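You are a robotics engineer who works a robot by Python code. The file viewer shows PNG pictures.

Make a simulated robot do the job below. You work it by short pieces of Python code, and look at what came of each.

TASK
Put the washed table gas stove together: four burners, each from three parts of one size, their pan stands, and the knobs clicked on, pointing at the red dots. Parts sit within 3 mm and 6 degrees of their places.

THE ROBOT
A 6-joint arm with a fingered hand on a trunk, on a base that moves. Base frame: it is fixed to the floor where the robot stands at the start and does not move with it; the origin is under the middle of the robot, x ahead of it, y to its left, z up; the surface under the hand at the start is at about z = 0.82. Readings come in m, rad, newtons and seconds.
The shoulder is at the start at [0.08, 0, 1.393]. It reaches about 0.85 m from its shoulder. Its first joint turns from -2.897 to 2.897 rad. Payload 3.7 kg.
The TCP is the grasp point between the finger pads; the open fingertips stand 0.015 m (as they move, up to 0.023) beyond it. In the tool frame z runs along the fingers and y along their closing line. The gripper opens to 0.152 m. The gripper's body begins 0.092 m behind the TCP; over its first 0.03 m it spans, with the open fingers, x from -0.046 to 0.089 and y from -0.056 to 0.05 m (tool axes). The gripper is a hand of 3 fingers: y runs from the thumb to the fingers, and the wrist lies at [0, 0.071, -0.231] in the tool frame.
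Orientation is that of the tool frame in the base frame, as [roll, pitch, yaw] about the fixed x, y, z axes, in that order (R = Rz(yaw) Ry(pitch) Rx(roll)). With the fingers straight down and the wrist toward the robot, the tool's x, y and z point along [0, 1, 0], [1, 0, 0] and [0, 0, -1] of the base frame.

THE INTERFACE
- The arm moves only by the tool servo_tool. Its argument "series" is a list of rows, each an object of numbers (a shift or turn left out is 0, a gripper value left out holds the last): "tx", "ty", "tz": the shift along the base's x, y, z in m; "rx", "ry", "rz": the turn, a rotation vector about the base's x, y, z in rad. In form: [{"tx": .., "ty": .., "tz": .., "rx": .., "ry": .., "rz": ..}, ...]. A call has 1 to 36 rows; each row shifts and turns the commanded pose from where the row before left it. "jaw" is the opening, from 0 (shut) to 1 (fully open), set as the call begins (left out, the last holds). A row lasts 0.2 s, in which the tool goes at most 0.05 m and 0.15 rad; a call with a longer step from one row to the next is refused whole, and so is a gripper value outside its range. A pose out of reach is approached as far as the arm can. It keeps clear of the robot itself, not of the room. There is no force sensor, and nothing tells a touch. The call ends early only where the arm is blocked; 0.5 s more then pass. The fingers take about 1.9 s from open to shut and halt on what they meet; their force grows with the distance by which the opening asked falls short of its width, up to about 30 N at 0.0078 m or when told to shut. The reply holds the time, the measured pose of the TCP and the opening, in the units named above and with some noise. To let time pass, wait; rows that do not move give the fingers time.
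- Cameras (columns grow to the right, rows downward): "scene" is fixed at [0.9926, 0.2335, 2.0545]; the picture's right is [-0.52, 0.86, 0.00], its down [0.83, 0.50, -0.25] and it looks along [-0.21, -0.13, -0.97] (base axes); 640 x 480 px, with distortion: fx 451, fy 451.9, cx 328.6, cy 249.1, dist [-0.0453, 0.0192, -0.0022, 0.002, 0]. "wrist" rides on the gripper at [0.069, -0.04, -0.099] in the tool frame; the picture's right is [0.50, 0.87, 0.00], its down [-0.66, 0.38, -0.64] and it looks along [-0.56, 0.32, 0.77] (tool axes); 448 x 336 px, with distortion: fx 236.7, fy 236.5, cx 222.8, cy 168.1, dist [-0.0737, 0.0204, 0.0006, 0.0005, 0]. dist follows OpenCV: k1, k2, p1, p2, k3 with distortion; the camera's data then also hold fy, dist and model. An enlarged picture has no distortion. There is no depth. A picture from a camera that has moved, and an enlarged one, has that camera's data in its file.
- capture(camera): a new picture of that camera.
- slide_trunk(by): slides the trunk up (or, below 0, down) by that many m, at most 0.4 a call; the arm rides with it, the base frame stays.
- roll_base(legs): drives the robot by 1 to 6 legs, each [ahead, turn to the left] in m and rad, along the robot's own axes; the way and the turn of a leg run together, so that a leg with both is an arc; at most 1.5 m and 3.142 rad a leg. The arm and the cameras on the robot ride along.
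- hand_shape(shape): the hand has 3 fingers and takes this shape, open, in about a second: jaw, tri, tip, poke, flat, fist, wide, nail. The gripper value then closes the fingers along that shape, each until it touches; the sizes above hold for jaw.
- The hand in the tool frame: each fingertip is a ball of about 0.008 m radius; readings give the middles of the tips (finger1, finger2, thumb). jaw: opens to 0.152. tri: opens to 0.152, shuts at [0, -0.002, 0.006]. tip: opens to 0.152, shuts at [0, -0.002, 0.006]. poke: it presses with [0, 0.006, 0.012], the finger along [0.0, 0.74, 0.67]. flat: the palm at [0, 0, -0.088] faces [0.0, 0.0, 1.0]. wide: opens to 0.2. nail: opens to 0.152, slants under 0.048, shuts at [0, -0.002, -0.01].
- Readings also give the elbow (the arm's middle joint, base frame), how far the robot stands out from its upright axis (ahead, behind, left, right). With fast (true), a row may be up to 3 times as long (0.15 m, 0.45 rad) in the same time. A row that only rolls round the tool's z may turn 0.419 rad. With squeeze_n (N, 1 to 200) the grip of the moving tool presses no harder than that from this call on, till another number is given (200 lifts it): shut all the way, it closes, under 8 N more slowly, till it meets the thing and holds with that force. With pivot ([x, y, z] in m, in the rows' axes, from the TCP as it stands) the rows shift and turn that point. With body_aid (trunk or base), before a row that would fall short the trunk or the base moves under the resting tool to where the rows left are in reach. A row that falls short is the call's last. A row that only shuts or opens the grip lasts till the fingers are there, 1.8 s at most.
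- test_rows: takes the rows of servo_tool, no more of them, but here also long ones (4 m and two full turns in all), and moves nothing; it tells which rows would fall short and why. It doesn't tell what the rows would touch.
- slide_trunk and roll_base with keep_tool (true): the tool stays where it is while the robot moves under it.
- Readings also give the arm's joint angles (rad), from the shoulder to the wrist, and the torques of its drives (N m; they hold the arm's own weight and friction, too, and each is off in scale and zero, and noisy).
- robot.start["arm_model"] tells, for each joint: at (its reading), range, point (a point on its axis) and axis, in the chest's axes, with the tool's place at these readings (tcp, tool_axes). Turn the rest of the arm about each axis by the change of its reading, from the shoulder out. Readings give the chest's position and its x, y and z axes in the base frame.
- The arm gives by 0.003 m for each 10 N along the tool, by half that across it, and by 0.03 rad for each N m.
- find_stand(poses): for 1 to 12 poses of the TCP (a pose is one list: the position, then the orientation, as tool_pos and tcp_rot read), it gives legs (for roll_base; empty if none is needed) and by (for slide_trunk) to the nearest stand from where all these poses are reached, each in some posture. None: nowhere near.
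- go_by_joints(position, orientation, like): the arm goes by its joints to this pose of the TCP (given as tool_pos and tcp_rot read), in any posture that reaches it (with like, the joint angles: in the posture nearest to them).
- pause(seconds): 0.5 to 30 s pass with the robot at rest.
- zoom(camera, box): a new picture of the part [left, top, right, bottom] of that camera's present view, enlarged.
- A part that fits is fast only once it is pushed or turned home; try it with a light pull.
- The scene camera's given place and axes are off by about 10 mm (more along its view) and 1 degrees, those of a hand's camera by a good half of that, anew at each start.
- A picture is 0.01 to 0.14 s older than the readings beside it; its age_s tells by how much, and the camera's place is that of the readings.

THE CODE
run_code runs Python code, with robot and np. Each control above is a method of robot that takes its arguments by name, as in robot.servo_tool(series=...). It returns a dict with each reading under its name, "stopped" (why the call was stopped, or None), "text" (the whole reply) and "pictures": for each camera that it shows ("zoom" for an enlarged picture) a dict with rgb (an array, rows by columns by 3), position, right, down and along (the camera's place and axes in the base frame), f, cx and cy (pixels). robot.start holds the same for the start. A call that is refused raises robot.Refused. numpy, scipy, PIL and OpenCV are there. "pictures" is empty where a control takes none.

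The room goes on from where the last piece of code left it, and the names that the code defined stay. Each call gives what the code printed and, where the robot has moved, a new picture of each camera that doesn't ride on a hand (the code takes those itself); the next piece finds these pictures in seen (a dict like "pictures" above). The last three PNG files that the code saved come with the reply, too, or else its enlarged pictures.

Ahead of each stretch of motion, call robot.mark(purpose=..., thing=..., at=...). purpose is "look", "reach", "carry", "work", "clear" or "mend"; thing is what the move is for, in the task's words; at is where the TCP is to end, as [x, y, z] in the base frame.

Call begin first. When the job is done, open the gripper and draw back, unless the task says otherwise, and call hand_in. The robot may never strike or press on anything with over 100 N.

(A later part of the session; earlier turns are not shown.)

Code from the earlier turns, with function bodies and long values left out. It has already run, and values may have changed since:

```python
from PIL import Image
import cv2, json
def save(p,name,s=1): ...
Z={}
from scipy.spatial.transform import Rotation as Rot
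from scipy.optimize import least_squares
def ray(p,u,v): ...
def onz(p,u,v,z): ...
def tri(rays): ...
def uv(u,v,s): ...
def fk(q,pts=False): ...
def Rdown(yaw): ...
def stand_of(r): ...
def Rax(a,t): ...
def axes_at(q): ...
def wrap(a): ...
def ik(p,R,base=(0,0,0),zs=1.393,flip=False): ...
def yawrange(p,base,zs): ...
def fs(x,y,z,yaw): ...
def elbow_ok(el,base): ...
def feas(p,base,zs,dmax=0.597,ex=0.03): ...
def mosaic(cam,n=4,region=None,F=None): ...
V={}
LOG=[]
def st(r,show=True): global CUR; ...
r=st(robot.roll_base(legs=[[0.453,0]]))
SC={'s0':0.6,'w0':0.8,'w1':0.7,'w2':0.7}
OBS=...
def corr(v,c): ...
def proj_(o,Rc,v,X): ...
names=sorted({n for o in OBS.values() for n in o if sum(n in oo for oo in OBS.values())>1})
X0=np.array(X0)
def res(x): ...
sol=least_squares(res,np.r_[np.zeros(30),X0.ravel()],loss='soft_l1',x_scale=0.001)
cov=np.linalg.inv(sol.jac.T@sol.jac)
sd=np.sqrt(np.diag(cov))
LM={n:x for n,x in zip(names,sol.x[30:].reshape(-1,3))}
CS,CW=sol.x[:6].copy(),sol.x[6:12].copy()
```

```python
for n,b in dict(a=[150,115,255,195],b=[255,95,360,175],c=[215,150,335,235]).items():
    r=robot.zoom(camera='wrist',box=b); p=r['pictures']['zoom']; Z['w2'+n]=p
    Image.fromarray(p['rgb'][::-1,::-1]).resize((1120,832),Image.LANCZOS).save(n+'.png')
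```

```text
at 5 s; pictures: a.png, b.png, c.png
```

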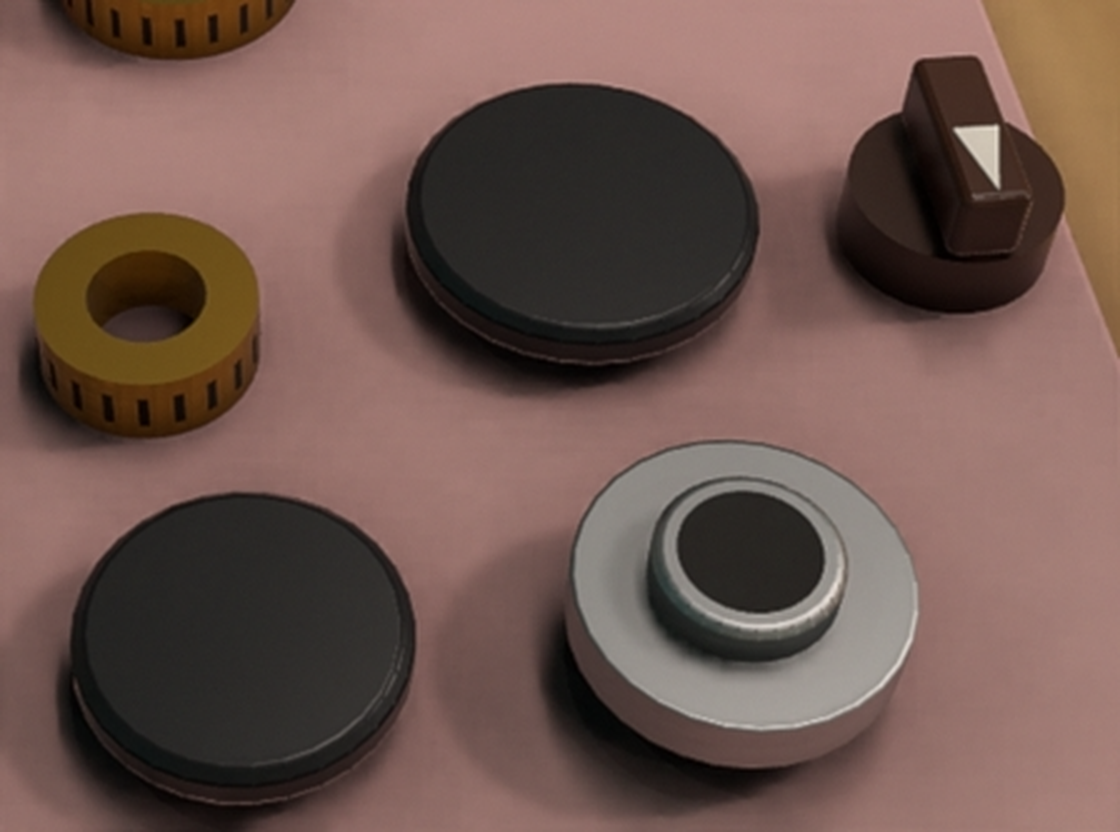

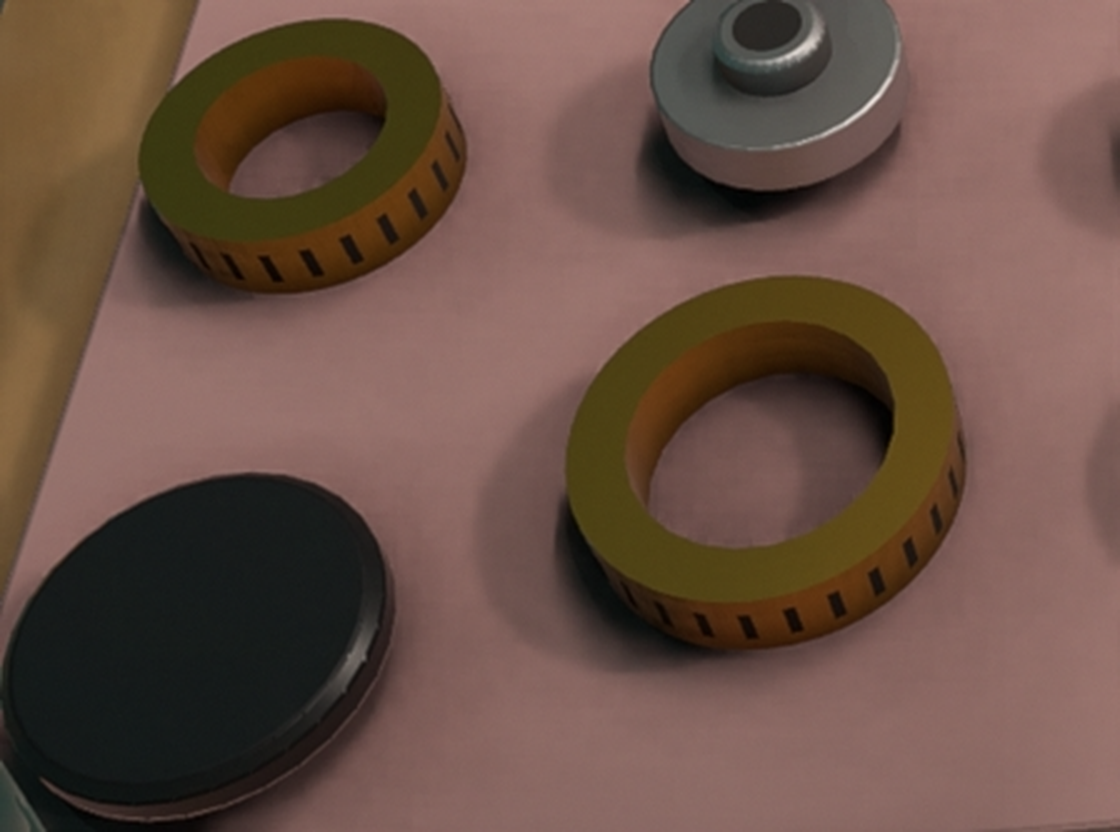

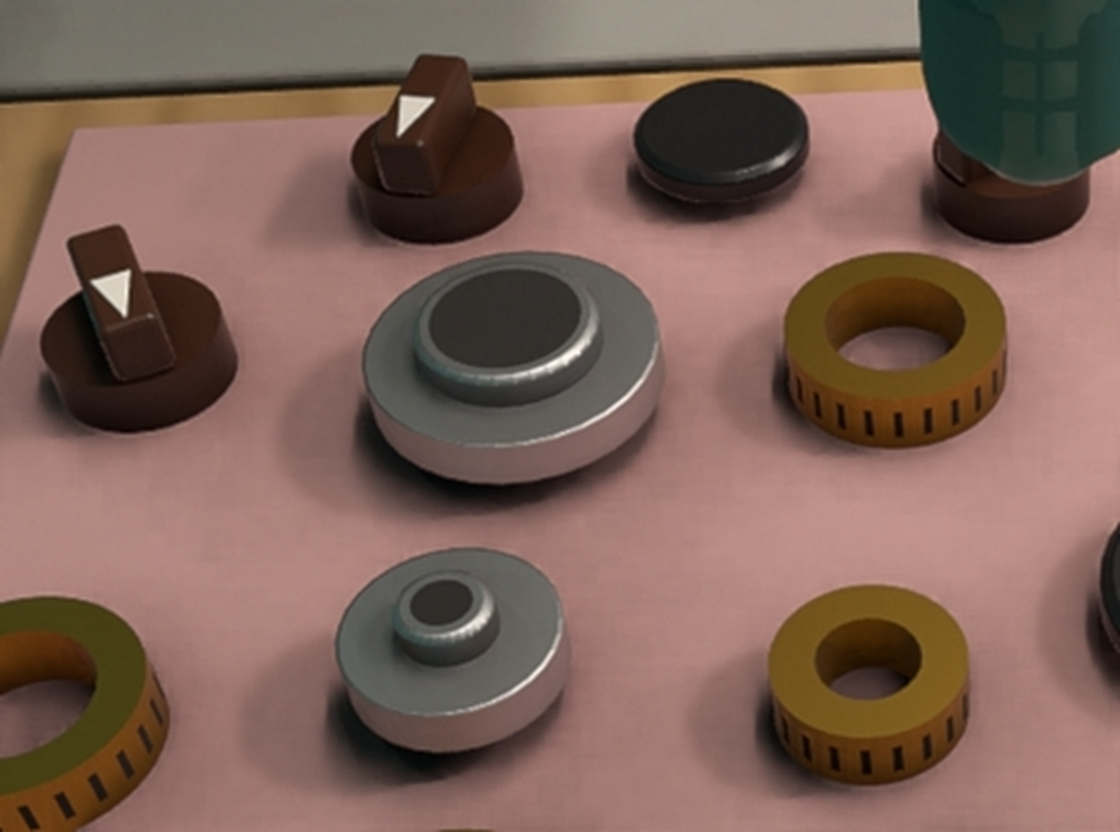

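```python
from scipy.ndimage import map_coordinates, gaussian_filter
from scipy.sparse import lil_matrix
def prep(v):
    if 'g' not in v:
        a=v['rgb'].astype(np.float32)
        v['g']=np.stack([gaussian_filter(a[...,i],0.8) for i in range(3)],-1)
        b=cv2.GaussianBlur(a,(0,0),2)
        m=((b[...,1]>b[...,0]*1.22+3)&(b[...,2]>b[...,0]*1.05))|(v['rgb'].max(-1)==0)
        m=cv2.morphologyEx(m.astype(np.uint8),cv2.MORPH_OPEN,np.ones((15,15),np.uint8))|(v['rgb'].max(-1)==0)
        if v['cam']=='wrist': m=cv2.morphologyEx(m.astype(np.uint8),cv2.MORPH_CLOSE,np.ones((31,31),np.uint8))
        v['mask']=cv2.dilate(m.astype(np.uint8),np.ones((13,13),np.uint8))>0
    return v
NV={}
def pose(k):
    v=V[k] if isinstance(k,str) else k
    return corr(v,CS if v['cam']=='scene' else CW+(NV.get(k,0) if isinstance(k,str) else 0))
def proj(k,X):
    v=V[k] if isinstance(k,str) else k
    return proj_(*pose(k),v,X)
def cray(k,u,w):
    v=V[k] if isinstance(k,str) else k
    o,Rc=pose(k);d=Rc@np.array([(u-v['cx'])/v['f'],(w-v['cy'])/v['f'],1]);return o,d/np.linalg.norm(d)
def conz(k,u,w,z):
    o,d=cray(k,u,w);return o+d*(z-o[2])/d[2]
def circ(c,r,th): return np.stack([c[0]+r*np.cos(th),c[1]+r*np.sin(th),np.full(len(th),c[2])],-1)
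def edges(k,c,r,w=3,N=48,thr=4,th=None,pol=0):
    v=prep(V[k]);o,Rc=pose(k)
    if th is None: th=np.arange(N)*2*np.pi/N
    if ((circ(c,r,th)-o)@Rc)[:,2].min()<0.03: return None
    p=proj(k,circ(c,r,th));t=proj(k,circ(c,r,th+1e-3))-p;n=np.stack([t[:,1],-t[:,0]],-1);n/=np.linalg.norm(n,axis=1)[:,None]
    n*=np.sign(((proj(k,circ(c,r*1.01,th))-p)*n).sum(1))[:,None]
    H,Wd=v['mask'].shape
    ok=(p[:,0]>w+3)&(p[:,0]<Wd-w-4)&(p[:,1]>w+3)&(p[:,1]<H-w-4)
    ok[ok]&=~v['mask'][p[ok,1].astype(int),p[ok,0].astype(int)]
    if ok.sum()<5: return None
    p,n,th=p[ok],n[ok],th[ok]
    s=np.arange(-w-.5,w+.51,.25);Q=p[:,None]+n[:,None]*s[None,:,None]
    I=np.stack([map_coordinates(v['g'][...,i],[Q[...,1],Q[...,0]],order=1) for i in range(3)],-1)
    D=I[:,4:]-I[:,:-4];G=np.linalg.norm(D,axis=-1)/1.73;s=s[2:-2]
    if pol: G=G*(D.sum(-1)*pol>0)
    j=G.argmax(1);g=G.max(1);ok=(j>0)&(j<len(s)-1)&(g>thr)
    if ok.sum()<5: return None
    Gw=np.clip(G-0.6*g[:,None],0,None)*(abs(s[None]-s[j][:,None])<1.6);ss=(Gw*s).sum(1)/np.maximum(Gw.sum(1),1e-9)
    return th[ok],(p+n*ss[:,None])[ok],n[ok]
def show(k,name,box=None,s=1,circles=(),pts=(),flip=False):
    v=V[k] if isinstance(k,str) else k;im=v['rgb']
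    x0,y0,x1,y1=[int(a) for a in (box if box is not None else (0,0,im.shape[1],im.shape[0]))]
    x0=max(x0,0);y0=max(y0,0)
    im=cv2.resize(im[y0:y1,x0:x1],None,fx=s,fy=s,interpolation=cv2.INTER_CUBIC if s>=1 else cv2.INTER_AREA).copy()
    o,Rc=pose(k)
    for c,r in circles:
        X=circ(c,r,np.linspace(0,2*np.pi,40,endpoint=False))
        if ((X-o)@Rc)[:,2].min()<0.02: continue
        for q in (proj(k,X)-[x0,y0]+.5)*s-.5: cv2.circle(im,(int(q[0]*16),int(q[1]*16)),14,(0,255,0),-1,cv2.LINE_AA,4)
    for X in pts:
        q=(proj(k,np.array(X))-[x0,y0]+.5)*s-.5; cv2.drawMarker(im,(int(round(q[0])),int(round(q[1]))),(255,0,255),cv2.MARKER_CROSS,9,1)
    Image.fromarray(im[::-1,::-1] if flip else im).save(name)
def around(k,X,m):
    q=proj(k,circ(X,m,np.linspace(0,6.28,12)));c=proj(k,np.array(X));h=np.abs(q-c).max();return [c[0]-h,c[1]-h,c[0]+h,c[1]+h]
# radial scans in the scene view for first radii
def radscan(k,c,r0,r1):
    v=prep(V[k]);rs=np.arange(r0,r1,0.0001);th=np.linspace(0,2*np.pi,90,endpoint=False)
    I=np.array([[map_coordinates(v['g'][...,i],proj(k,circ(c,r,th)).T[::-1],order=1) for i in range(3)] for r in rs])
    G=np.median(np.linalg.norm(I[4:]-I[:-4],axis=1),axis=1);rs=rs[2:-2]
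    return [(round(rs[i]*1000,1),int(G[i])) for i in range(3,len(G)-3) if G[i]==G[i-3:i+4].max() and G[i]>8]
LM['S']=conz('s0',*uv(621,379,.6),0.88);LM['M2c']=conz('s0',*uv(842.5,548,.6),0.876)
for n in ['d1','La','M1c','L','M1','M2','S','bL','bM1','bM2','bS','cL','cM1','cM2','cS','kL','kM1','kM2','kS']: print(n,radscan('s0',LM[n],0.001,0.045 if n[0] in 'bck' or len(n)<3 and n[-1] not in 'a' else 0.015))
```

```text
d1 [(np.float64(3.7), 51)]
La [(np.float64(4.7), 22), (np.float64(5.8), 35), (np.float64(6.9), 26), (np.float64(7.9), 17), (np.float64(9.5), 9)]
M1c [(np.float64(4.7), 18), (np.float64(5.9), 27), (np.float64(6.9), 39), (np.float64(8.7), 9)]
L [(np.float64(20.1), 8), (np.float64(21.0), 32), (np.float64(22.6), 33), (np.float64(26.3), 20), (np.float64(28.0), 13), (np.float64(28.5), 14)]
M1 [(np.float64(17.0), 80), (np.float64(17.7), 81), (np.float64(22.3), 45), (np.float64(23.2), 27)]
M2 [(np.float64(17.0), 92), (np.float64(17.7), 90), (np.float64(22.1), 25), (np.float64(22.8), 23), (np.float64(23.4), 19)]
S [(np.float64(12.1), 88), (np.float64(12.8), 91), (np.float64(17.4), 32)]
bL [(np.float64(14.2), 21), (np.float64(16.3), 31), (np.float64(17.7), 19), (np.float64(19.3), 11)]
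bM1 [(np.float64(10.0), 46), (np.float64(10.6), 42), (np.float64(11.5), 26), (np.float64(12.3), 31), (np.float64(13.6), 28)]
bM2 [(np.float64(10.2), 72), (np.float64(12.5), 51), (np.float64(13.9), 33)]
bS [(np.float64(4.7), 29), (np.float64(6.2), 33), (np.float64(6.9), 32), (np.float64(8.1), 26), (np.float64(9.3), 17)]
cL [(np.float64(19.1), 24), (np.float64(27.4), 20)]
cM1 [(np.float64(13.8), 10), (np.float64(15.1), 15), (np.float64(22.6), 12), (np.float64(23.7), 14)]
cM2 [(np.float64(14.6), 14), (np.float64(23.0), 20)]
cS [(np.float64(9.0), 24), (np.float64(9.9), 33), (np.float64(17.9), 18)]
kL [(np.float64(27.0), 14), (np.float64(27.6), 15), (np.float64(29.6), 36)]
kM1 [(np.float64(22.5), 17), (np.float64(24.8), 33)]
kM2 [(np.float64(22.2), 8), (np.float64(24.8), 19)]
kS [(np.float64(19.9), 42)]
at 5 s; pictures: none, as the robot has not moved
```

```python
PAR={}
def sz(n): return 'L' if 'L' in n else 'S' if 'S' in n else 'M'
FE=[]  # (object, zkey, rkey, polarity)
def addobj(n,xy): PAR[n+'.x'],PAR[n+'.y']=float(xy[0]),float(xy[1])
PAR.update({'z.stove':.8716,'z.sock':.8755,'z.ring':.8795,'z.wash':.873,'z.hub':.8445,'z.fl':.8365,'z.crown':.833,'z.cap':.83,
 'r.dot':.0037,'r.sock':.0058,'r.sockO':.0085,'r.wash':.0075})
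for s_,d in (('L',.005),('M',0),('S',-.005)):
    PAR.update({'r.ringI'+s_:.0173+d,'r.ringO'+s_:.0227+d,'r.hub'+s_:.0103+d,'r.fl'+s_:.0255+d,'r.crI'+s_:.0145+d,'r.crO'+s_:.023+d,'r.cap'+s_:.0223+d})
for i in '1234':
    addobj('d'+i,LM['d'+i]);FE.append(('d'+i,'z.stove','r.dot',1))
for i,p in zip('1234',[(743.5,90.5),(827,129),(912.5,169),(999,209)]):
    addobj('sp'+i,conz('s0',*uv(*p,.6),.873))
for b in ('M1','M2','L','S'):
    addobj(b,LM[b]);FE+=[(b,'z.ring','r.ringI'+sz(b),1)]
    for c in 'abcd': addobj(b+c,conz('s0',*uv(*OBS['s0'][b+c],.6),.8755));FE+=[(b+c,'z.sock','r.sock',1)]
    addobj('b'+b,conz('s0',*uv(*OBS['s0']['b'+b],.6),.8445));FE+=[('b'+b,'z.hub','r.hub'+sz(b),1)]
    addobj('c'+b,conz('s0',*uv(*OBS['s0']['c'+b],.6),.833));FE+=[('c'+b,'z.crown','r.crI'+sz(b),0),('c'+b,'z.crown','r.crO'+sz(b),0)]
    addobj('k'+b,conz('s0',*uv(*OBS['s0']['k'+b],.6),.83))
def cen(o,zk): return np.array([PAR[o+'.x'],PAR[o+'.y'],PAR[zk] if isinstance(zk,str) else zk])
USE={k:None for k in V}   # view -> set of objects allowed (None: all)
EXC={k:set() for k in V}
EXC['w0']|={o for o,*_ in FE if o[0] in 'bck'}|{'L','Lb','Ld','M1','M1a','M1d','Sa','Sd','S','M2c','Sb'};EXC['w1']|={o for o,*_ in FE if o[0] in 'bck'}
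def collect(w,views=None):
    E=[]
    for k in views or USE:
        for f in FE:
            o,zk,rk,pol=f
            if o in EXC.get(k,()) or (USE[k] is not None and o not in USE[k]): continue
            e=edges(k,cen(o,zk),PAR[rk],w=w*(0.7 if k[0]=='s' else 1),N=24 if PAR[rk]<.008 else 48,pol=pol)
            if e is not None and len(e[0])>=(12 if PAR[rk]<.008 else 16): E.append((k,f,*e))
    return E
def BA(E,verbose=True,sig=(.00015,.0003)):
    global CS,CW
    keys=sorted({q for k,f,*_ in E for q in (f[0]+'.x',f[0]+'.y',f[1],f[2])});ix={q:i for i,q in enumerate(keys)}
    wv=sorted({k for k,*_ in E if k[0]=='w'});n0=12+6*len(wv)
    x0=np.r_[CS,CW,np.array([NV.get(k,np.zeros(6)) for k in wv]).ravel(),[PAR[q] for q in keys]]
    Rn={k:corr(V[k],np.zeros(6)) for k in {e[0] for e in E}}
    def res(x):
        p=x[n0:];ps={}
        for k,(o,Rc) in Rn.items():
            c=x[:6] if k[0]=='s' else x[6:12]+x[12+6*wv.index(k):18+6*wv.index(k)]
            ps[k]=(o+Rc@c[:3],Rc@Rot.from_rotvec(c[3:6]).as_matrix())
        r=[]
        for k,f,th,q,n in E:
            X=circ((p[ix[f[0]+'.x']],p[ix[f[0]+'.y']],p[ix[f[1]]]),p[ix[f[2]]],th)
            e=((proj_(*ps[k],V[k],X)-q)*n).sum(1)
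            r.append(np.sign(e)*np.sqrt(np.log1p((e/0.7)**2))*0.7/np.sqrt(len(e)/4)/0.35)
        r+=[x[:6]/np.array([.01,.01,.015,.017,.017,.017]),x[6:12]/np.array([.005,.005,.007,.01,.01,.01]),(x[12:n0].reshape(-1,6)/np.array([sig[0]]*3+[sig[1]]*3)).ravel(),(p-x0[n0:])/0.05]
        return np.concatenate(r)
    s=least_squares(res,x0,x_scale=0.001,max_nfev=12)
    x=s.x;CS,CW=x[:6].copy(),x[6:12].copy()
    for i,k in enumerate(wv): NV[k]=x[12+6*i:18+6*i].copy()
    for q in keys: PAR[q]=x[n0+ix[q]]
    sd=np.sqrt(np.diag(np.linalg.inv(s.jac.T@s.jac)))
    if verbose:
        print('cost',s.cost,'n',len(E));print('scene',CS,sd[:6]);print('wrist',CW,sd[6:12])
        for k in wv: print(k,NV[k]*1000)
        print({q:(round(PAR[q]*1000,2),round(sd[n0+ix[q]]*1000,2)) for q in keys if q[0] in 'zr' and q[1]=='.'})
    return {q:sd[n0+ix[q]] for q in keys}
np.set_printoptions(legacy='1.25')
for w in (7,4,2.5):
    E=collect(w);SD=BA(E,w==2.5)
allc=[(cen(o,zk),PAR[rk]) for o,zk,rk,_ in FE]
show('w2','a.png',(550,380,1560,1010),1.3,allc);show('w1','b.png',(550,0,1600,960),1,allc);show('s0','c.png',(50,100,1800,1130),.8,allc)
```

```text
cost 67.17627270993194 n 80
scene [-0.0047 -0.0109 -0.0006  0.0011  0.0049  0.001 ] [0.0017 0.0021 0.0052 0.0012 0.0012 0.0006]
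wrist [ 0.0002 -0.0019 -0.0012 -0.0094 -0.009  -0.0024] [0.0008 0.0035 0.0041 0.0004 0.0006 0.0005]
w0 [ 0.0005 -0.0214  0.03    0.2    -0.0847  0.06  ]
w1 [-0.0045  0.0253 -0.0332 -0.1473  0.0902  0.0519]
w2 [ 0.0041 -0.0054  0.0027 -0.0612 -0.0135 -0.1141]
{'r.crIL': (19.03, 0.06), 'r.crIM': (14.53, 0.05), 'r.crIS': (9.53, 0.06), 'r.crOL': (27.41, 0.07), 'r.crOM': (22.91, 0.06), 'r.crOS': (17.93, 0.07), 'r.dot': (3.86, 0.02), 'r.hubL': (14.87, 0.07), 'r.hubM': (10.35, 0.05), 'r.hubS': (5.4, 0.06), 'r.ringIL': (21.91, 0.06), 'r.ringIM': (17.41, 0.04), 'r.ringIS': (12.48, 0.04), 'r.sock': (5.44, 0.01), 'z.crown': (832.16, 5.34), 'z.hub': (843.12, 5.33), 'z.ring': (877.8, 5.33), 'z.sock': (874.78, 5.33), 'z.stove': (870.01, 5.33)}
at 5 s; pictures: a.png, b.png, c.png
```

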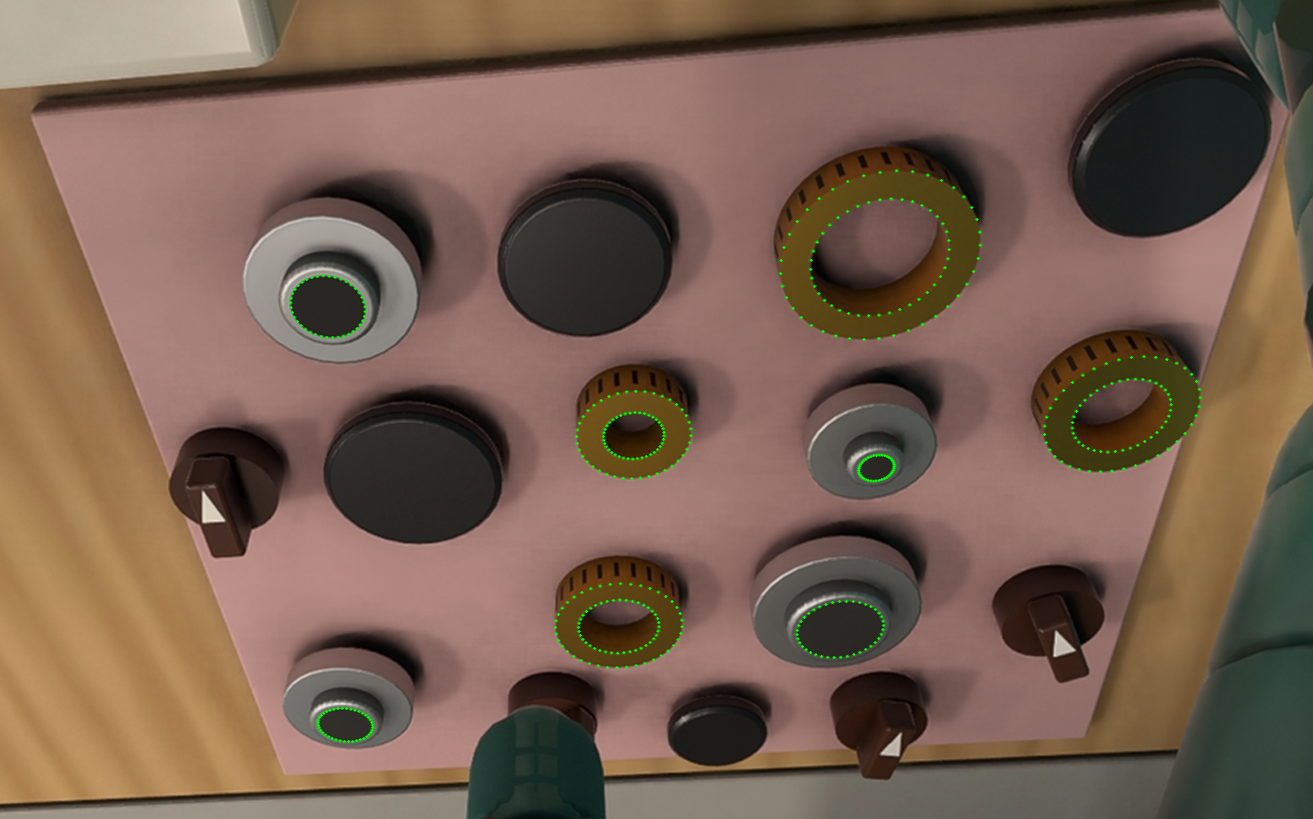

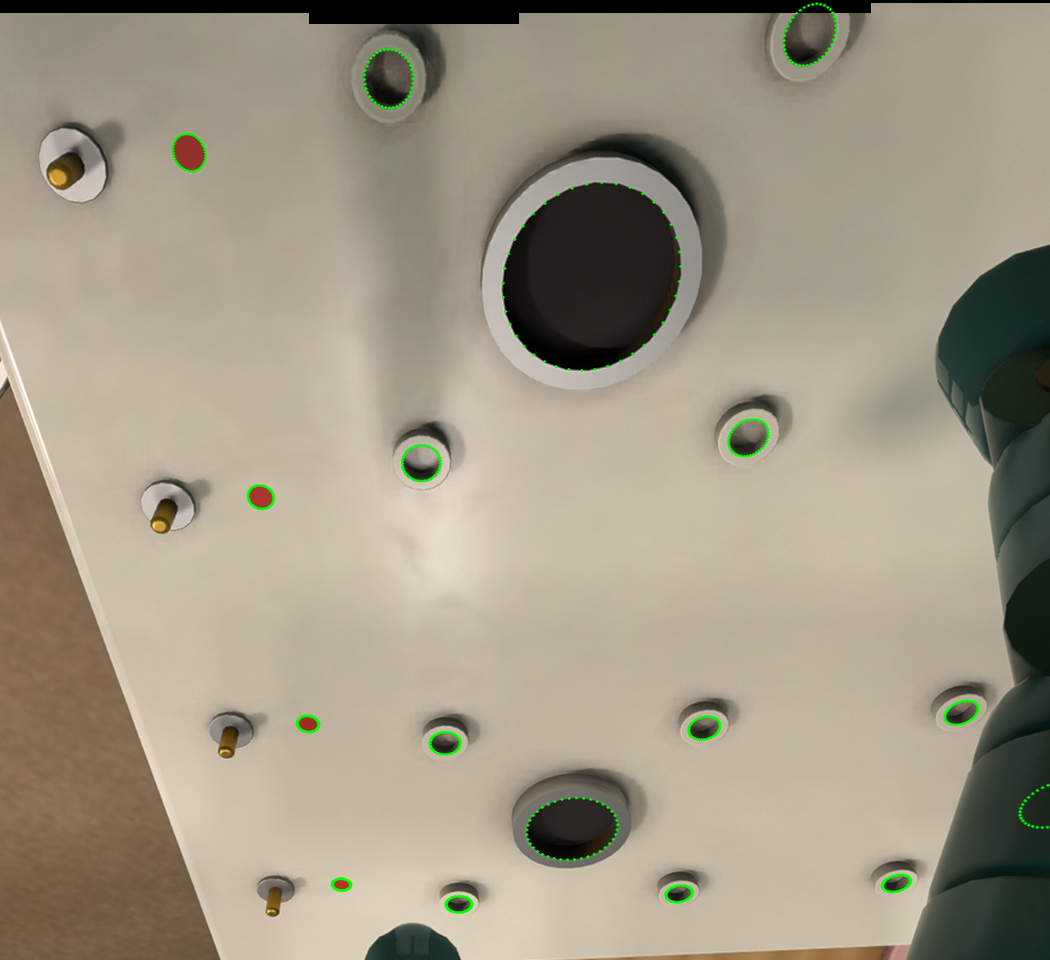

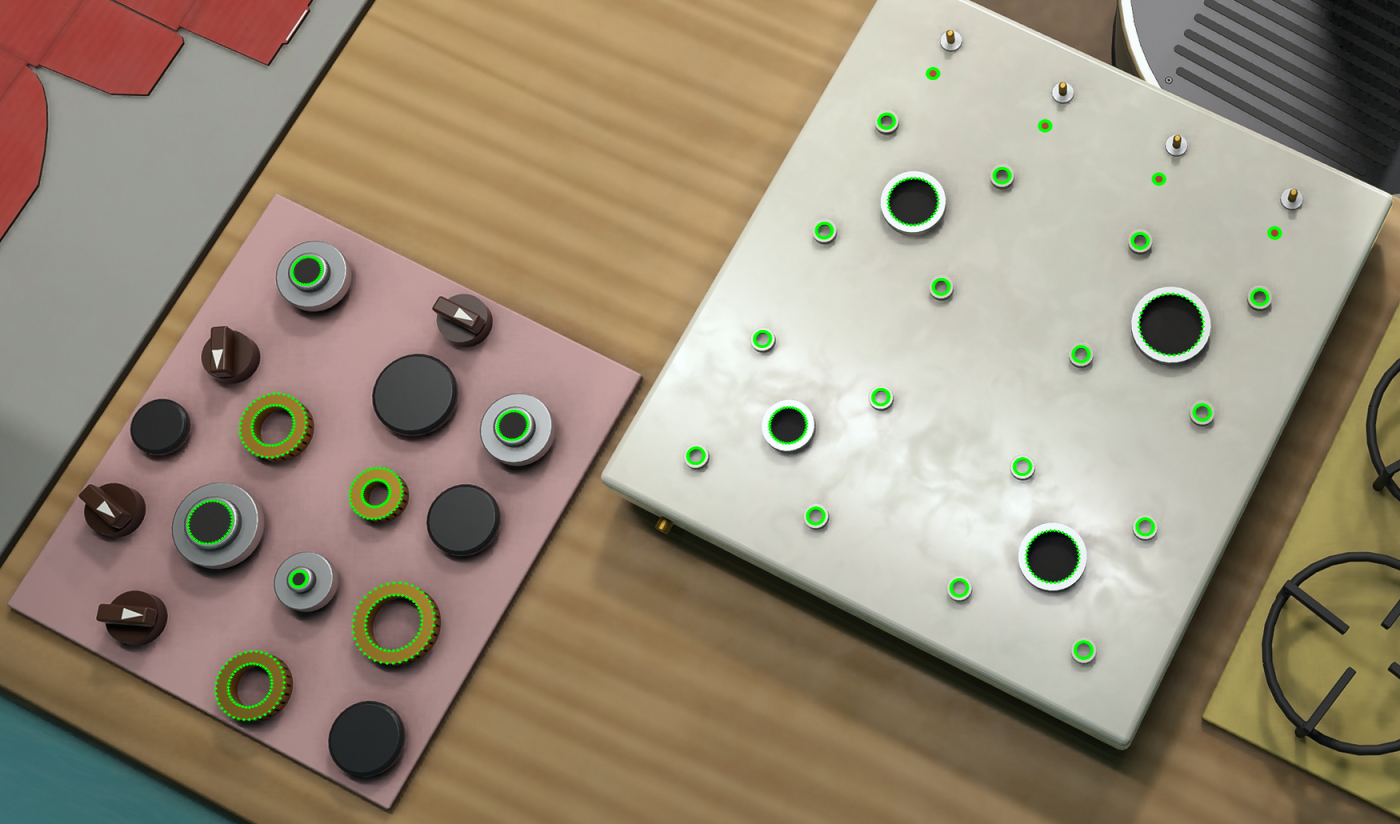

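```python
s30,c30=0.5,np.sqrt(3)/2;s40,c40=np.sin(np.radians(40)),np.cos(np.radians(40))
RCT=np.array([[s30,c30,0],[-c30*c40,s30*c40,-s40],[-c30*s40,s30*s40,c40]]).T
PCT=np.array([0.0686,-0.0396,-0.0994])
def toolpose(v):
    o,Rc=corr(v,np.zeros(6));R=Rc@RCT.T;return o-R@PCT,R
for k in('w0','w1','w2'):
    p,R=toolpose(V[k]);print(k,p,np.degrees(Rot.from_matrix(R).as_euler('xyz')))
def sphere_pts(k,C,r,n=24):
    o,Rc=pose(k);d=C-o;D=np.linalg.norm(d);d/=D;a=np.cross(d,[1,0,0.3]);a/=np.linalg.norm(a);b=np.cross(d,a)
    th=np.linspace(0,2*np.pi,n,endpoint=False);rr=r*np.sqrt(1-(r/D)**2)
    return C-d*r*r/D+rr*(np.cos(th)[:,None]*a+np.sin(th)[:,None]*b)
p,R=toolpose(V['w1'])
tips=np.array([[.0727,.042,.006],[-.0727,.042,.006],[0,-.084,.006]])
pts=np.vstack([sphere_pts('w1',p+R@t,.008) for t in tips])
show('w1','a.png',(0,150,1900,1250),.75,pts=pts)
def fitc(views,c,r,free='xyzr',w=(5,3,2),arc=None,pol=0,thr=3,N=64,vb=False):
    x=np.r_[c,r].astype(float);ix=['xyzr'.index(a) for a in free]
    for ww in w:
        E=[]
        for k in views:
            o,_=pose(k);th=np.arange(N)*2*np.pi/N
            if arc is not None:
                a0=np.arctan2(o[1]-x[1],o[0]-x[0]);th=a0+np.radians(np.linspace(arc[0],arc[1],N))
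            e=edges(k,x[:3],x[3],w=ww,th=th,pol=pol,thr=thr)
            if e is not None:E.append((k,*e))
        if not E: return None
        def rs(y):
            z=x.copy();z[ix]=y
            return np.concatenate([((proj(k,circ(z[:3],z[3],th))-q)*n).sum(1) for k,th,q,n in E])
        s=least_squares(rs,x[ix],loss='cauchy',f_scale=0.7,x_scale=0.001);x[ix]=s.x
    if vb: print('n',len(s.fun),'mad',np.median(abs(s.fun)).round(2),'inl',np.mean(abs(s.fun)<1).round(2))
    return x
def zscan(k,xy,r,z0,z1,arc=(-50,50)):
    v=prep(V[k]);o,_=pose(k);th=np.arctan2(o[1]-xy[1],o[0]-xy[0])+np.radians(np.linspace(*arc,40));zs=np.arange(z0,z1,0.0001)
    I=np.array([[map_coordinates(v['g'][...,i],proj(k,circ((*xy[:2],z),r,th)).T[::-1],order=1) for i in range(3)] for z in zs])
    G=np.median(np.linalg.norm(I[6:]-I[:-6],axis=1),axis=1);zs=zs[3:-3]
    return [(round(zs[i]*1000,1),int(G[i])) for i in range(5,len(G)-5) if G[i]==G[i-5:i+6].max() and G[i]>5]
for b in('L','M1','M2','S'):
    print('crown',b,zscan('w2',cen('c'+b,0),PAR['r.crO'+sz(b)],0.81,0.84))
    f=fitc(['w2','s0'],cen('b'+b,.835),PAR['r.fl'+sz(b)],'zr',w=(7,4,2),vb=True);print('flange',f,zscan('w2',f,f[3],0.81,0.845))
```

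```text
w0 [0.4713 0.3716 1.0292] [179.9212   0.1388  90.0348]
w1 [0.5951 0.0836 1.0292] [179.9825   0.0984  59.5621]
w2 [ 0.9875 -0.1523  1.029 ] [179.9567   0.0524  59.1889]
crown L [(818.3, 24), (832.3, 6)]
n 127 mad 0.39 inl 0.87
flange [ 1.0879 -0.4011  0.8365  0.0291] [(815.2, 5), (819.9, 11), (826.0, 41), (835.5, 29), (837.0, 33)]
crown M1 [(814.4, 6), (818.4, 36)]
n 128 mad 0.51 inl 0.76
flange [ 0.9086 -0.4542  0.8361  0.0248] [(817.8, 12), (818.4, 12), (826.0, 44), (835.6, 35), (837.0, 22)]
crown M2 [(818.2, 36), (832.3, 10)]
n 128 mad 0.21 inl 0.94
flange [ 0.926  -0.2638  0.8356  0.0243] [(824.9, 30), (835.7, 50)]
crown S [(815.2, 5), (818.3, 30), (832.1, 15)]
n 127 mad 0.52 inl 0.69
flange [ 1.0881 -0.3255  0.8362  0.0198] [(819.5, 8), (820.6, 9), (826.0, 31), (835.7, 38), (837.1, 36)]
at 5 s; pictures: a.png
```

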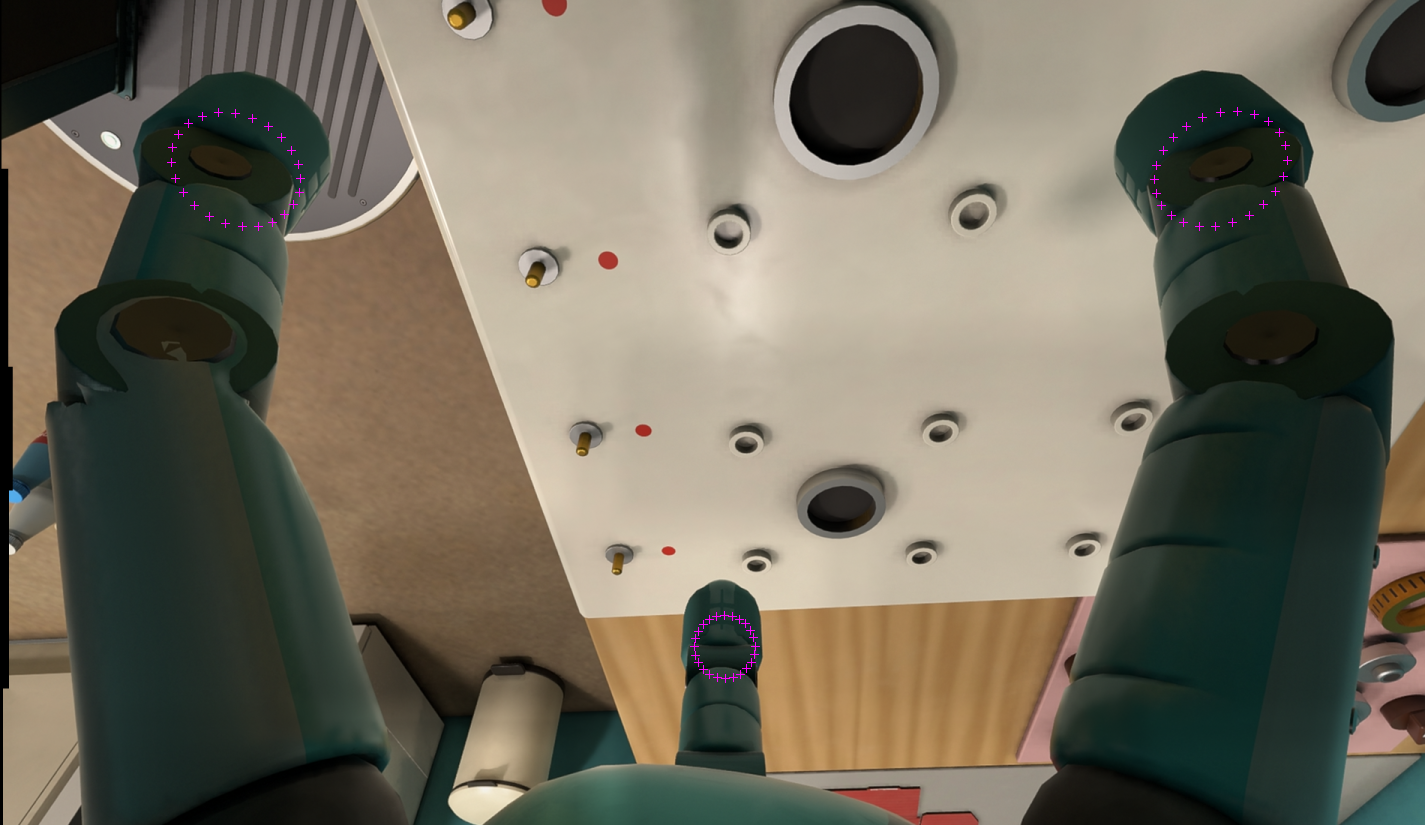

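```python
from scipy.spatial.transform import Slerp
def now():
    p=robot.capture(camera='wrist')['pictures']['wrist'];return toolpose(p)
def Ry(yd,tilt=0,tdir=0):
    # tool down at yaw yd (deg); tilt leans the fingers toward azimuth tdir
    a=np.radians(tdir);return Rax([np.sin(a),-np.cos(a),0],np.radians(tilt))@Rdown(np.radians(yd))
def plan(wps,start=None,smooth=0.4,wmax=0.62):
    # wps: list of (pos,R,speed m/s)
    p0,R0_=start or now()
    ts=[0];Ps=[np.array(p0)];Rs=[R0_]
    for p,R,v in wps:
        R=Rs[-1] if R is None else R
        d=np.linalg.norm(np.array(p)-Ps[-1]);a=Rot.from_matrix(R@Rs[-1].T).magnitude()
        ts.append(ts[-1]+max(d/v,a/wmax,0.02));Ps.append(np.array(p,float));Rs.append(R)
    n=int(np.ceil((ts[-1]+smooth)/0.2-1e-6));ts=np.array(ts)*(n*0.2-smooth)/ts[-1]
    sl=Slerp(ts,Rot.from_matrix(Rs));Ps=np.array(Ps);out=[]
    for i in range(n+1):
        tt=np.clip(i*0.2-np.linspace(0,smooth,21),0,ts[-1])
        out.append((np.array([np.interp(tt,ts,Ps[:,j]).mean() for j in range(3)]),sl(tt).mean().as_matrix()))
    rows=[]
    for (a,Ra),(b,Rb) in zip(out[:-1],out[1:]):
        d=b-a;w=Rot.from_matrix(Rb@Ra.T).as_rotvec()
        rows.append(dict(tx=float(d[0]),ty=float(d[1]),tz=float(d[2]),rx=float(w[0]),ry=float(w[1]),rz=float(w[2])))
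    return rows,out
def basepose():
    c=np.array(CUR['chest axes']);return (CUR['chest position'][0],CUR['chest position'][1],np.arctan2(c[0][1],c[0][0])),CUR['chest position'][2]
def check(out,base=None,zs=None,vb=True):
    b,z=basepose();b=base or b;z=zs or z
    S=[ik(p,R,b,z) for p,R in out]
    bad=[i for i,s in enumerate(S) if s is None];G=[s for s in S if s]
    if not G: print('none reachable');return
    Q=np.array([s[0] for s in G])
    if vb: print('rows',len(out)-1,'unreach',bad,'min margin %.2f'%min(s[1] for s in G),'dmax %.3f'%max(s[3] for s in G),'elbow zmin %.3f'%min(s[2][2] for s in G),'elbow ahead min %.3f'%min(elbow_ok(s[2],b) for s in G),'max dq %.2f'%(np.abs(np.diff(Q,axis=0)).max() if len(Q)>1 else 0),'q end',Q[-1])
def test(rows):
    r=robot.test_rows(series=rows);print('TEST',r['text']);return r
for n in ['M1','M2','L','S','bM1','bM2','bL','bS','cM1','cM2','cL','cS']: print(n,cen(n,0)[:2])
b,z=basepose();print(b,z)
for zs in (1.393,1.37,1.35):
    print(zs,{n:feas(cen(n,zz),b,zs) for n,zz in [('bM2',.836),('cM1',.832),('kM1',.832),('M1',.89)]},feas(cen('M1',.94),b,zs))
tgt=cen('bM2',0.92)+[0.005,0.012,0]
rows,out=plan([(tgt,Ry(-5,14,-130),0.15)]);check(out);test(rows)
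```

```text
M1 [ 0.6532 -0.1046]
M2 [0.8173 0.108 ]
L [0.6381 0.0944]
S [ 0.8324 -0.0911]
bM1 [ 0.9086 -0.4542]
bM2 [ 0.926  -0.2638]
bL [ 1.0879 -0.4011]
bS [ 1.0881 -0.3255]
cM1 [ 1.0115 -0.4115]
cM2 [ 1.1639 -0.3147]
cL [ 1.0801 -0.2571]
cS [ 1.0137 -0.321 ]
(0.3938, -0.2321, -0.5364749505157331) 1.3927
1.393 {'bM2': (-80, 25), 'cM1': None, 'kM1': (-80, -40), 'M1': (-40, 30)} (-35, 15)
1.37 {'bM2': (-80, 40), 'cM1': (-95, -70), 'kM1': (-80, -25), 'M1': (-35, 25)} (-35, 10)
1.35 {'bM2': (-75, 30), 'cM1': (-95, -55), 'kM1': (-80, -15), 'M1': (-35, 15)} (-15, 0)
rows 12 unreach [] min margin -0.11 dmax 0.607 elbow zmin 1.144 elbow ahead min 0.284 max dq 0.15 q end [-0.5265  0.6556  0.      1.1019  0.5238 -1.8115  1.8111]
TEST would fall short: row 2, 3, 4, 5, 6, 7, 8, 9, 10, 11 (row 2: joint 3 at its end (1 is at the shoulder); short by 0.006 m and 0.035 rad; another posture of the arm reaches the last pose; with body_aid the robot looks for a place from which the rows are in reach)
fingertips at the last pose, as now bent (base frame): [[0.998, -0.3, 0.912], [0.854, -0.286, 0.932], [0.935, -0.17, 0.897]]
at 5 s; pictures: scene
```

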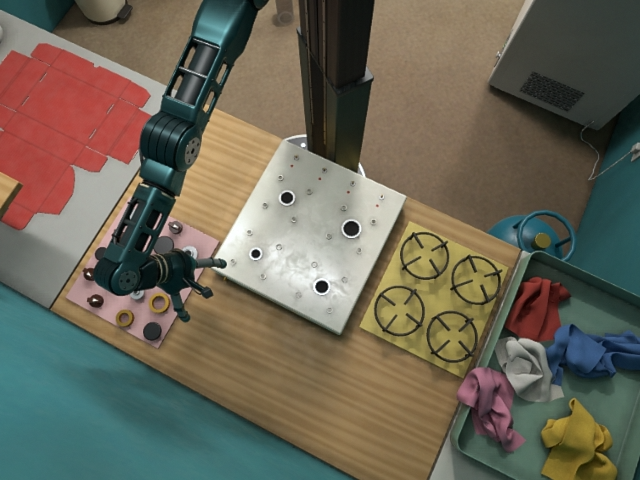

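```python
def fkw(q,b,z):
    p,R=fk(q);Rb=Rax([0,0,1],b[2]);return Rb@p+np.array([b[0],b[1],z]),Rb@R
def planj(p1,R1,n):
    b,z=basepose();p0,R0_=now();qa=np.array(CUR['joint angles']);qb=ik(p1,R1,b,z)[0]
    out=[];pa,Ra=fkw(qa,b,z);dp=p0-pa;dr=Rot.from_matrix(R0_@Ra.T).as_rotvec()
    for i in range(n+1):
        t=i/n;s=0.5*t+0.5*(3*t*t-2*t**3);p,R=fkw(qa+(qb-qa)*s,b,z)
        out.append((p+dp*(1-s),Rot.from_rotvec(dr*(1-s)).as_matrix()@R))
    rows=[]
    for (a,Ra),(b_,Rb) in zip(out[:-1],out[1:]):
        d=b_-a;w=Rot.from_matrix(Rb@Ra.T).as_rotvec()
        rows.append(dict(tx=float(d[0]),ty=float(d[1]),tz=float(d[2]),rx=float(w[0]),ry=float(w[1]),rz=float(w[2])))
    return rows,out
tgt=cen('bM2',0.915)+[-0.012,0.008,0]
rows,out=planj(tgt,Ry(-8,15,-10),12);check(out);test(rows)
for p,R in out: print(p,np.degrees(Rot.from_matrix(R).as_euler('xyz')).round(1))
```

```text
rows 12 unreach [] min margin -0.05 dmax 0.607 elbow zmin 1.075 elbow ahead min 0.197 max dq 0.15 q end [-0.4268  0.2835  0.      1.6636  0.6835 -1.6425  1.6646]
TEST every row is in reach
fingertips at the last pose, as now bent (base frame): [[0.979, -0.307, 0.928], [0.839, -0.287, 0.89], [0.926, -0.172, 0.908]]
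[ 0.9875 -0.1523  1.029 ] [180.    0.1  59.2]
[ 0.9934 -0.159   1.017 ] [178.6  -0.3  55.8]
[ 0.9995 -0.1681  1.0017] [176.9  -0.8  51.3]
[ 1.0041 -0.1792  0.9848] [175.1  -1.8  45.9]
[ 1.0056 -0.1917  0.9675] [173.6  -3.2  39.7]
[ 1.0032 -0.2046  0.9513] [172.6  -4.8  33. ]
[ 0.9964 -0.2172  0.9373] [172.2  -6.8  26.1]
[ 0.9857 -0.2285  0.9263] [172.4  -8.7  19.1]
[ 0.9718 -0.238   0.9186] [173.3 -10.6  12.3]
[ 0.9561 -0.2454  0.9143] [174.7 -12.2   6. ]
[ 0.9401 -0.2506  0.9129] [176.3 -13.5   0.3]
[ 0.9256 -0.2538  0.9135] [178.  -14.4  -4.4]
[ 0.9141 -0.2556  0.9151] [179.5 -15.   -7.9]
at 5 s; pictures: scene
```

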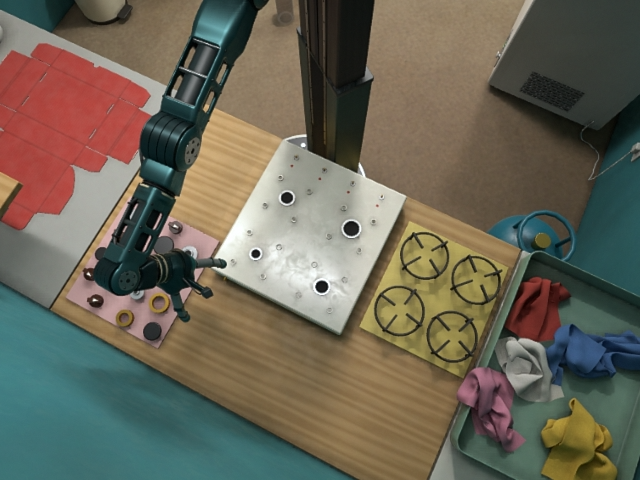

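```python
def go(rows,**kw):
    r=st(robot.servo_tool(series=rows,**kw),False)
    p,R=now()
    print('t',r['t'],'tcp',p,'rpy',np.degrees(Rot.from_matrix(R).as_euler('xyz')).round(2),'read',r['tool_pos'],'gap',r['finger_gap'],'chest z',r['chest position'][2],'q',r['joint angles'],'stopped',r['stopped'])
    extra=[l for l in r['text'].split('\n') if l.split(':')[0] not in r]
    if extra: print(extra)
    return r
def snap(k,n=4,region=None,use=None,F=None):
    V[k]=mosaic('wrist' if k[0]=='w' else 'scene',n,region,F);V[k]['rd']=LOG[-1];USE[k]=use;EXC[k]=set();return V[k]
robot.mark(purpose='reach',thing='medium burner base',at=[0.926,-0.264,0.837])
r=go(rows,jaw=0.45);print(r['fingertips'],out[-1][0])
snap('w3');show('w3','a.png',s=.7,circles=allc)
```

```text
t 8.0 tcp [ 0.9139 -0.2554  0.9151] rpy [179.79 -15.18  -7.83] read [0.9127, -0.2561, 0.9146] gap 0.0673 chest z 1.3928 q [-0.422, 0.283, 0.0, 1.658, 0.691, -1.637, 1.653] stopped None
[[0.0358, 0.0209, 0.0059], [-0.0356, 0.0216, 0.0056], [-0.0007, -0.0425, 0.0054]] [ 0.9141 -0.2556  0.9151]
at 8 s; pictures: scene, a.png
```

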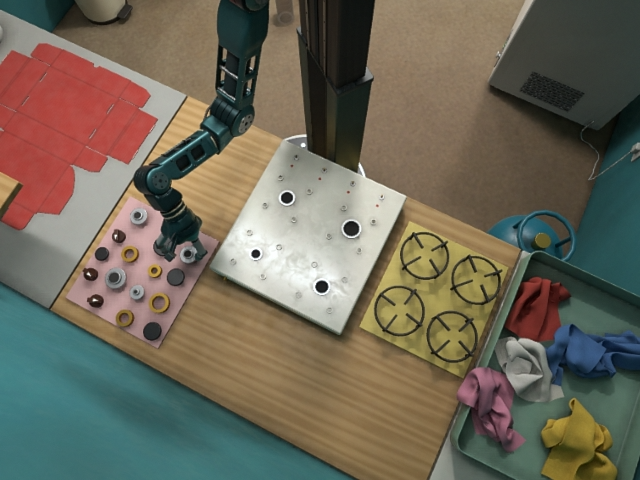

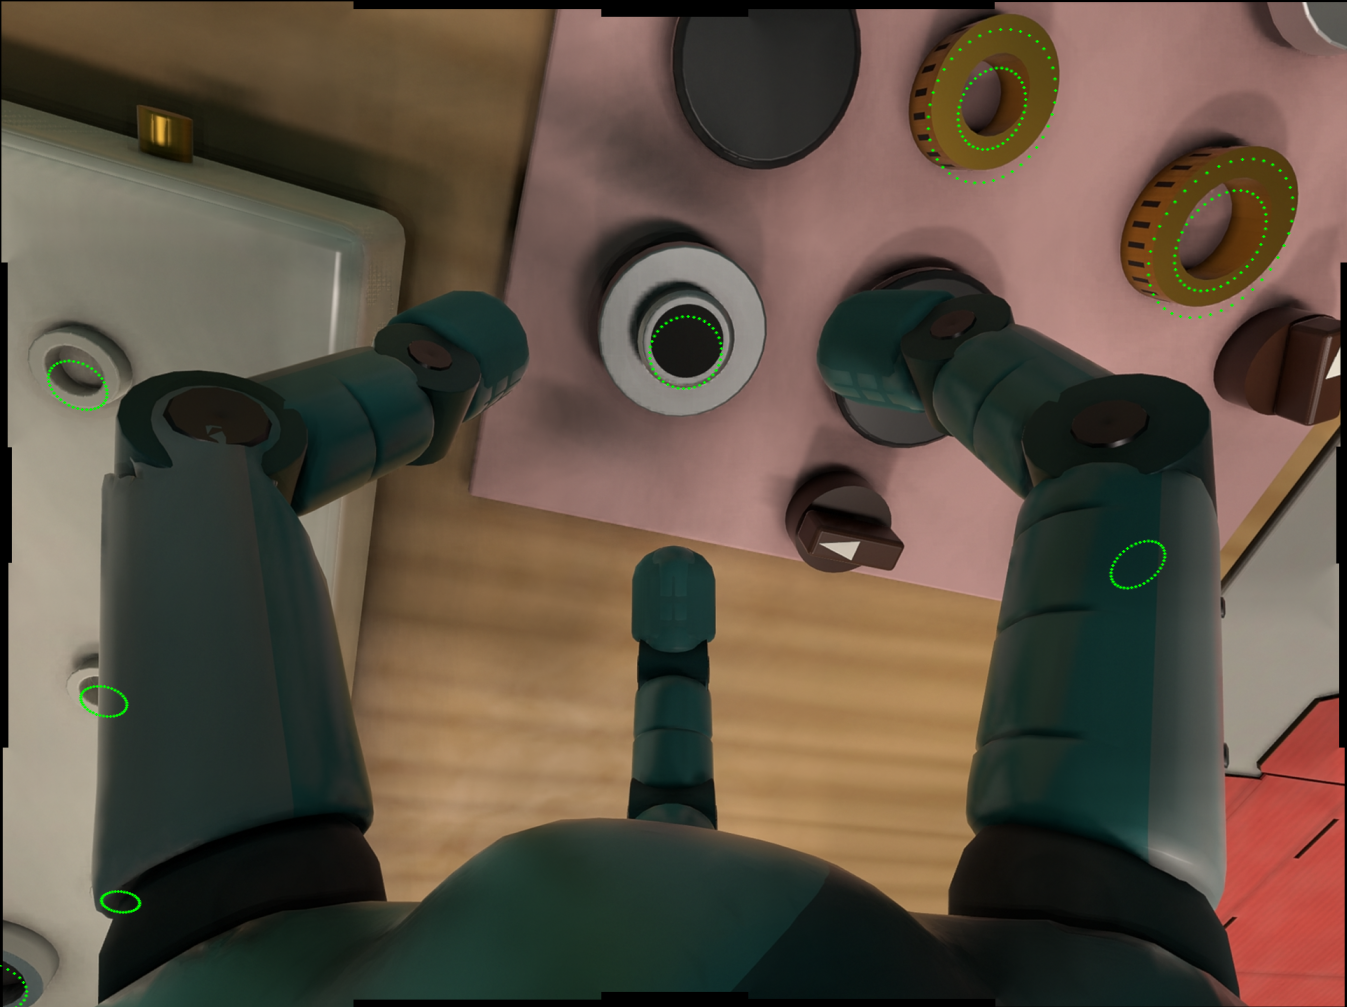

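```python
USE['w3']={'bM2','cS','cM1','Sd'}
def prealign(k,pairs,s):
    # pairs: (X, (u,v) in the shown picture): temporary shift of the view
    def rs(t):
        NV[k]=np.r_[t,0,0,0];return np.concatenate([proj(k,X)-uv(*p,s) for X,p in pairs])
    t=least_squares(rs,np.zeros(3),x_scale=.001);rs(t.x);print('pre',t.x,t.fun.round(1))
prealign('w3',[(cen('bM2','z.hub'),(686,340)),(cen('cS','z.crown'),(994,95)),(cen('Sd','z.sock'),(77,372)),(cen('cM1','z.crown'),(1220,227))],.7)
for w in (6,3,2.5):
    E=collect(w);SD=BA(E,w==2.5)
def allcirc(): return [(cen(o,zk),PAR[rk]) for o,zk,rk,_ in FE]
p,R=toolpose(V['w3'])
tips=np.array([[.036,.0208,.006],[-.036,.0208,.006],[0,-.0416,.006]])
pts=np.vstack([sphere_pts('w3',p+R@t,.008) for t in tips])
show('w3','a.png',(0,0,1920,1100),.75,allcirc(),pts)
for n in ['M1','bM2']: print(n,cen(n,0)[:2],SD[n+'.x'],SD[n+'.y'])
```

```text
pre [-0.0002  0.0035  0.0004] [ 0.1  0.7 -1.5  0.8 -0.3 -4.3  2.1  4.5]
cost 77.48422091589056 n 86
scene [-0.006  -0.0122 -0.01    0.0009  0.0056  0.001 ] [0.0015 0.0015 0.0025 0.0011 0.0011 0.0005]
wrist [ 0.0014  0.0037 -0.0079 -0.0092 -0.0088 -0.0021] [0.0004 0.0013 0.0023 0.0004 0.0005 0.0005]
w0 [-0.0339  0.0559  0.0456  0.0818 -0.1679  0.0494]
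w1 [-0.0664 -0.0888 -0.0656 -0.0309  0.0512 -0.0451]
w2 [ 0.0994 -0.0421  0.0885 -0.0042  0.1213 -0.1769]
w3 [ 0.002   0.0782 -0.072  -0.0548 -0.0125  0.1707]
{'r.crIL': (19.04, 0.06), 'r.crIM': (14.55, 0.04), 'r.crIS': (9.58, 0.03), 'r.crOL': (27.42, 0.06), 'r.crOM': (22.89, 0.04), 'r.crOS': (17.92, 0.04), 'r.dot': (3.86, 0.02), 'r.hubL': (14.88, 0.07), 'r.hubM': (10.38, 0.03), 'r.hubS': (5.4, 0.06), 'r.ringIL': (21.93, 0.05), 'r.ringIM': (17.42, 0.04), 'r.ringIS': (12.48, 0.04), 'r.sock': (5.45, 0.01), 'z.crown': (840.69, 2.59), 'z.hub': (851.59, 2.59), 'z.ring': (886.29, 2.58), 'z.sock': (883.23, 2.58), 'z.stove': (878.41, 2.59)}
M1 [ 0.6545 -0.1045] 0.0003580881825374038 0.0005237069554796973
bM2 [ 0.9274 -0.2638] 0.00035704807441078765 0.000615595422056806
at 8 s; pictures: a.png
```

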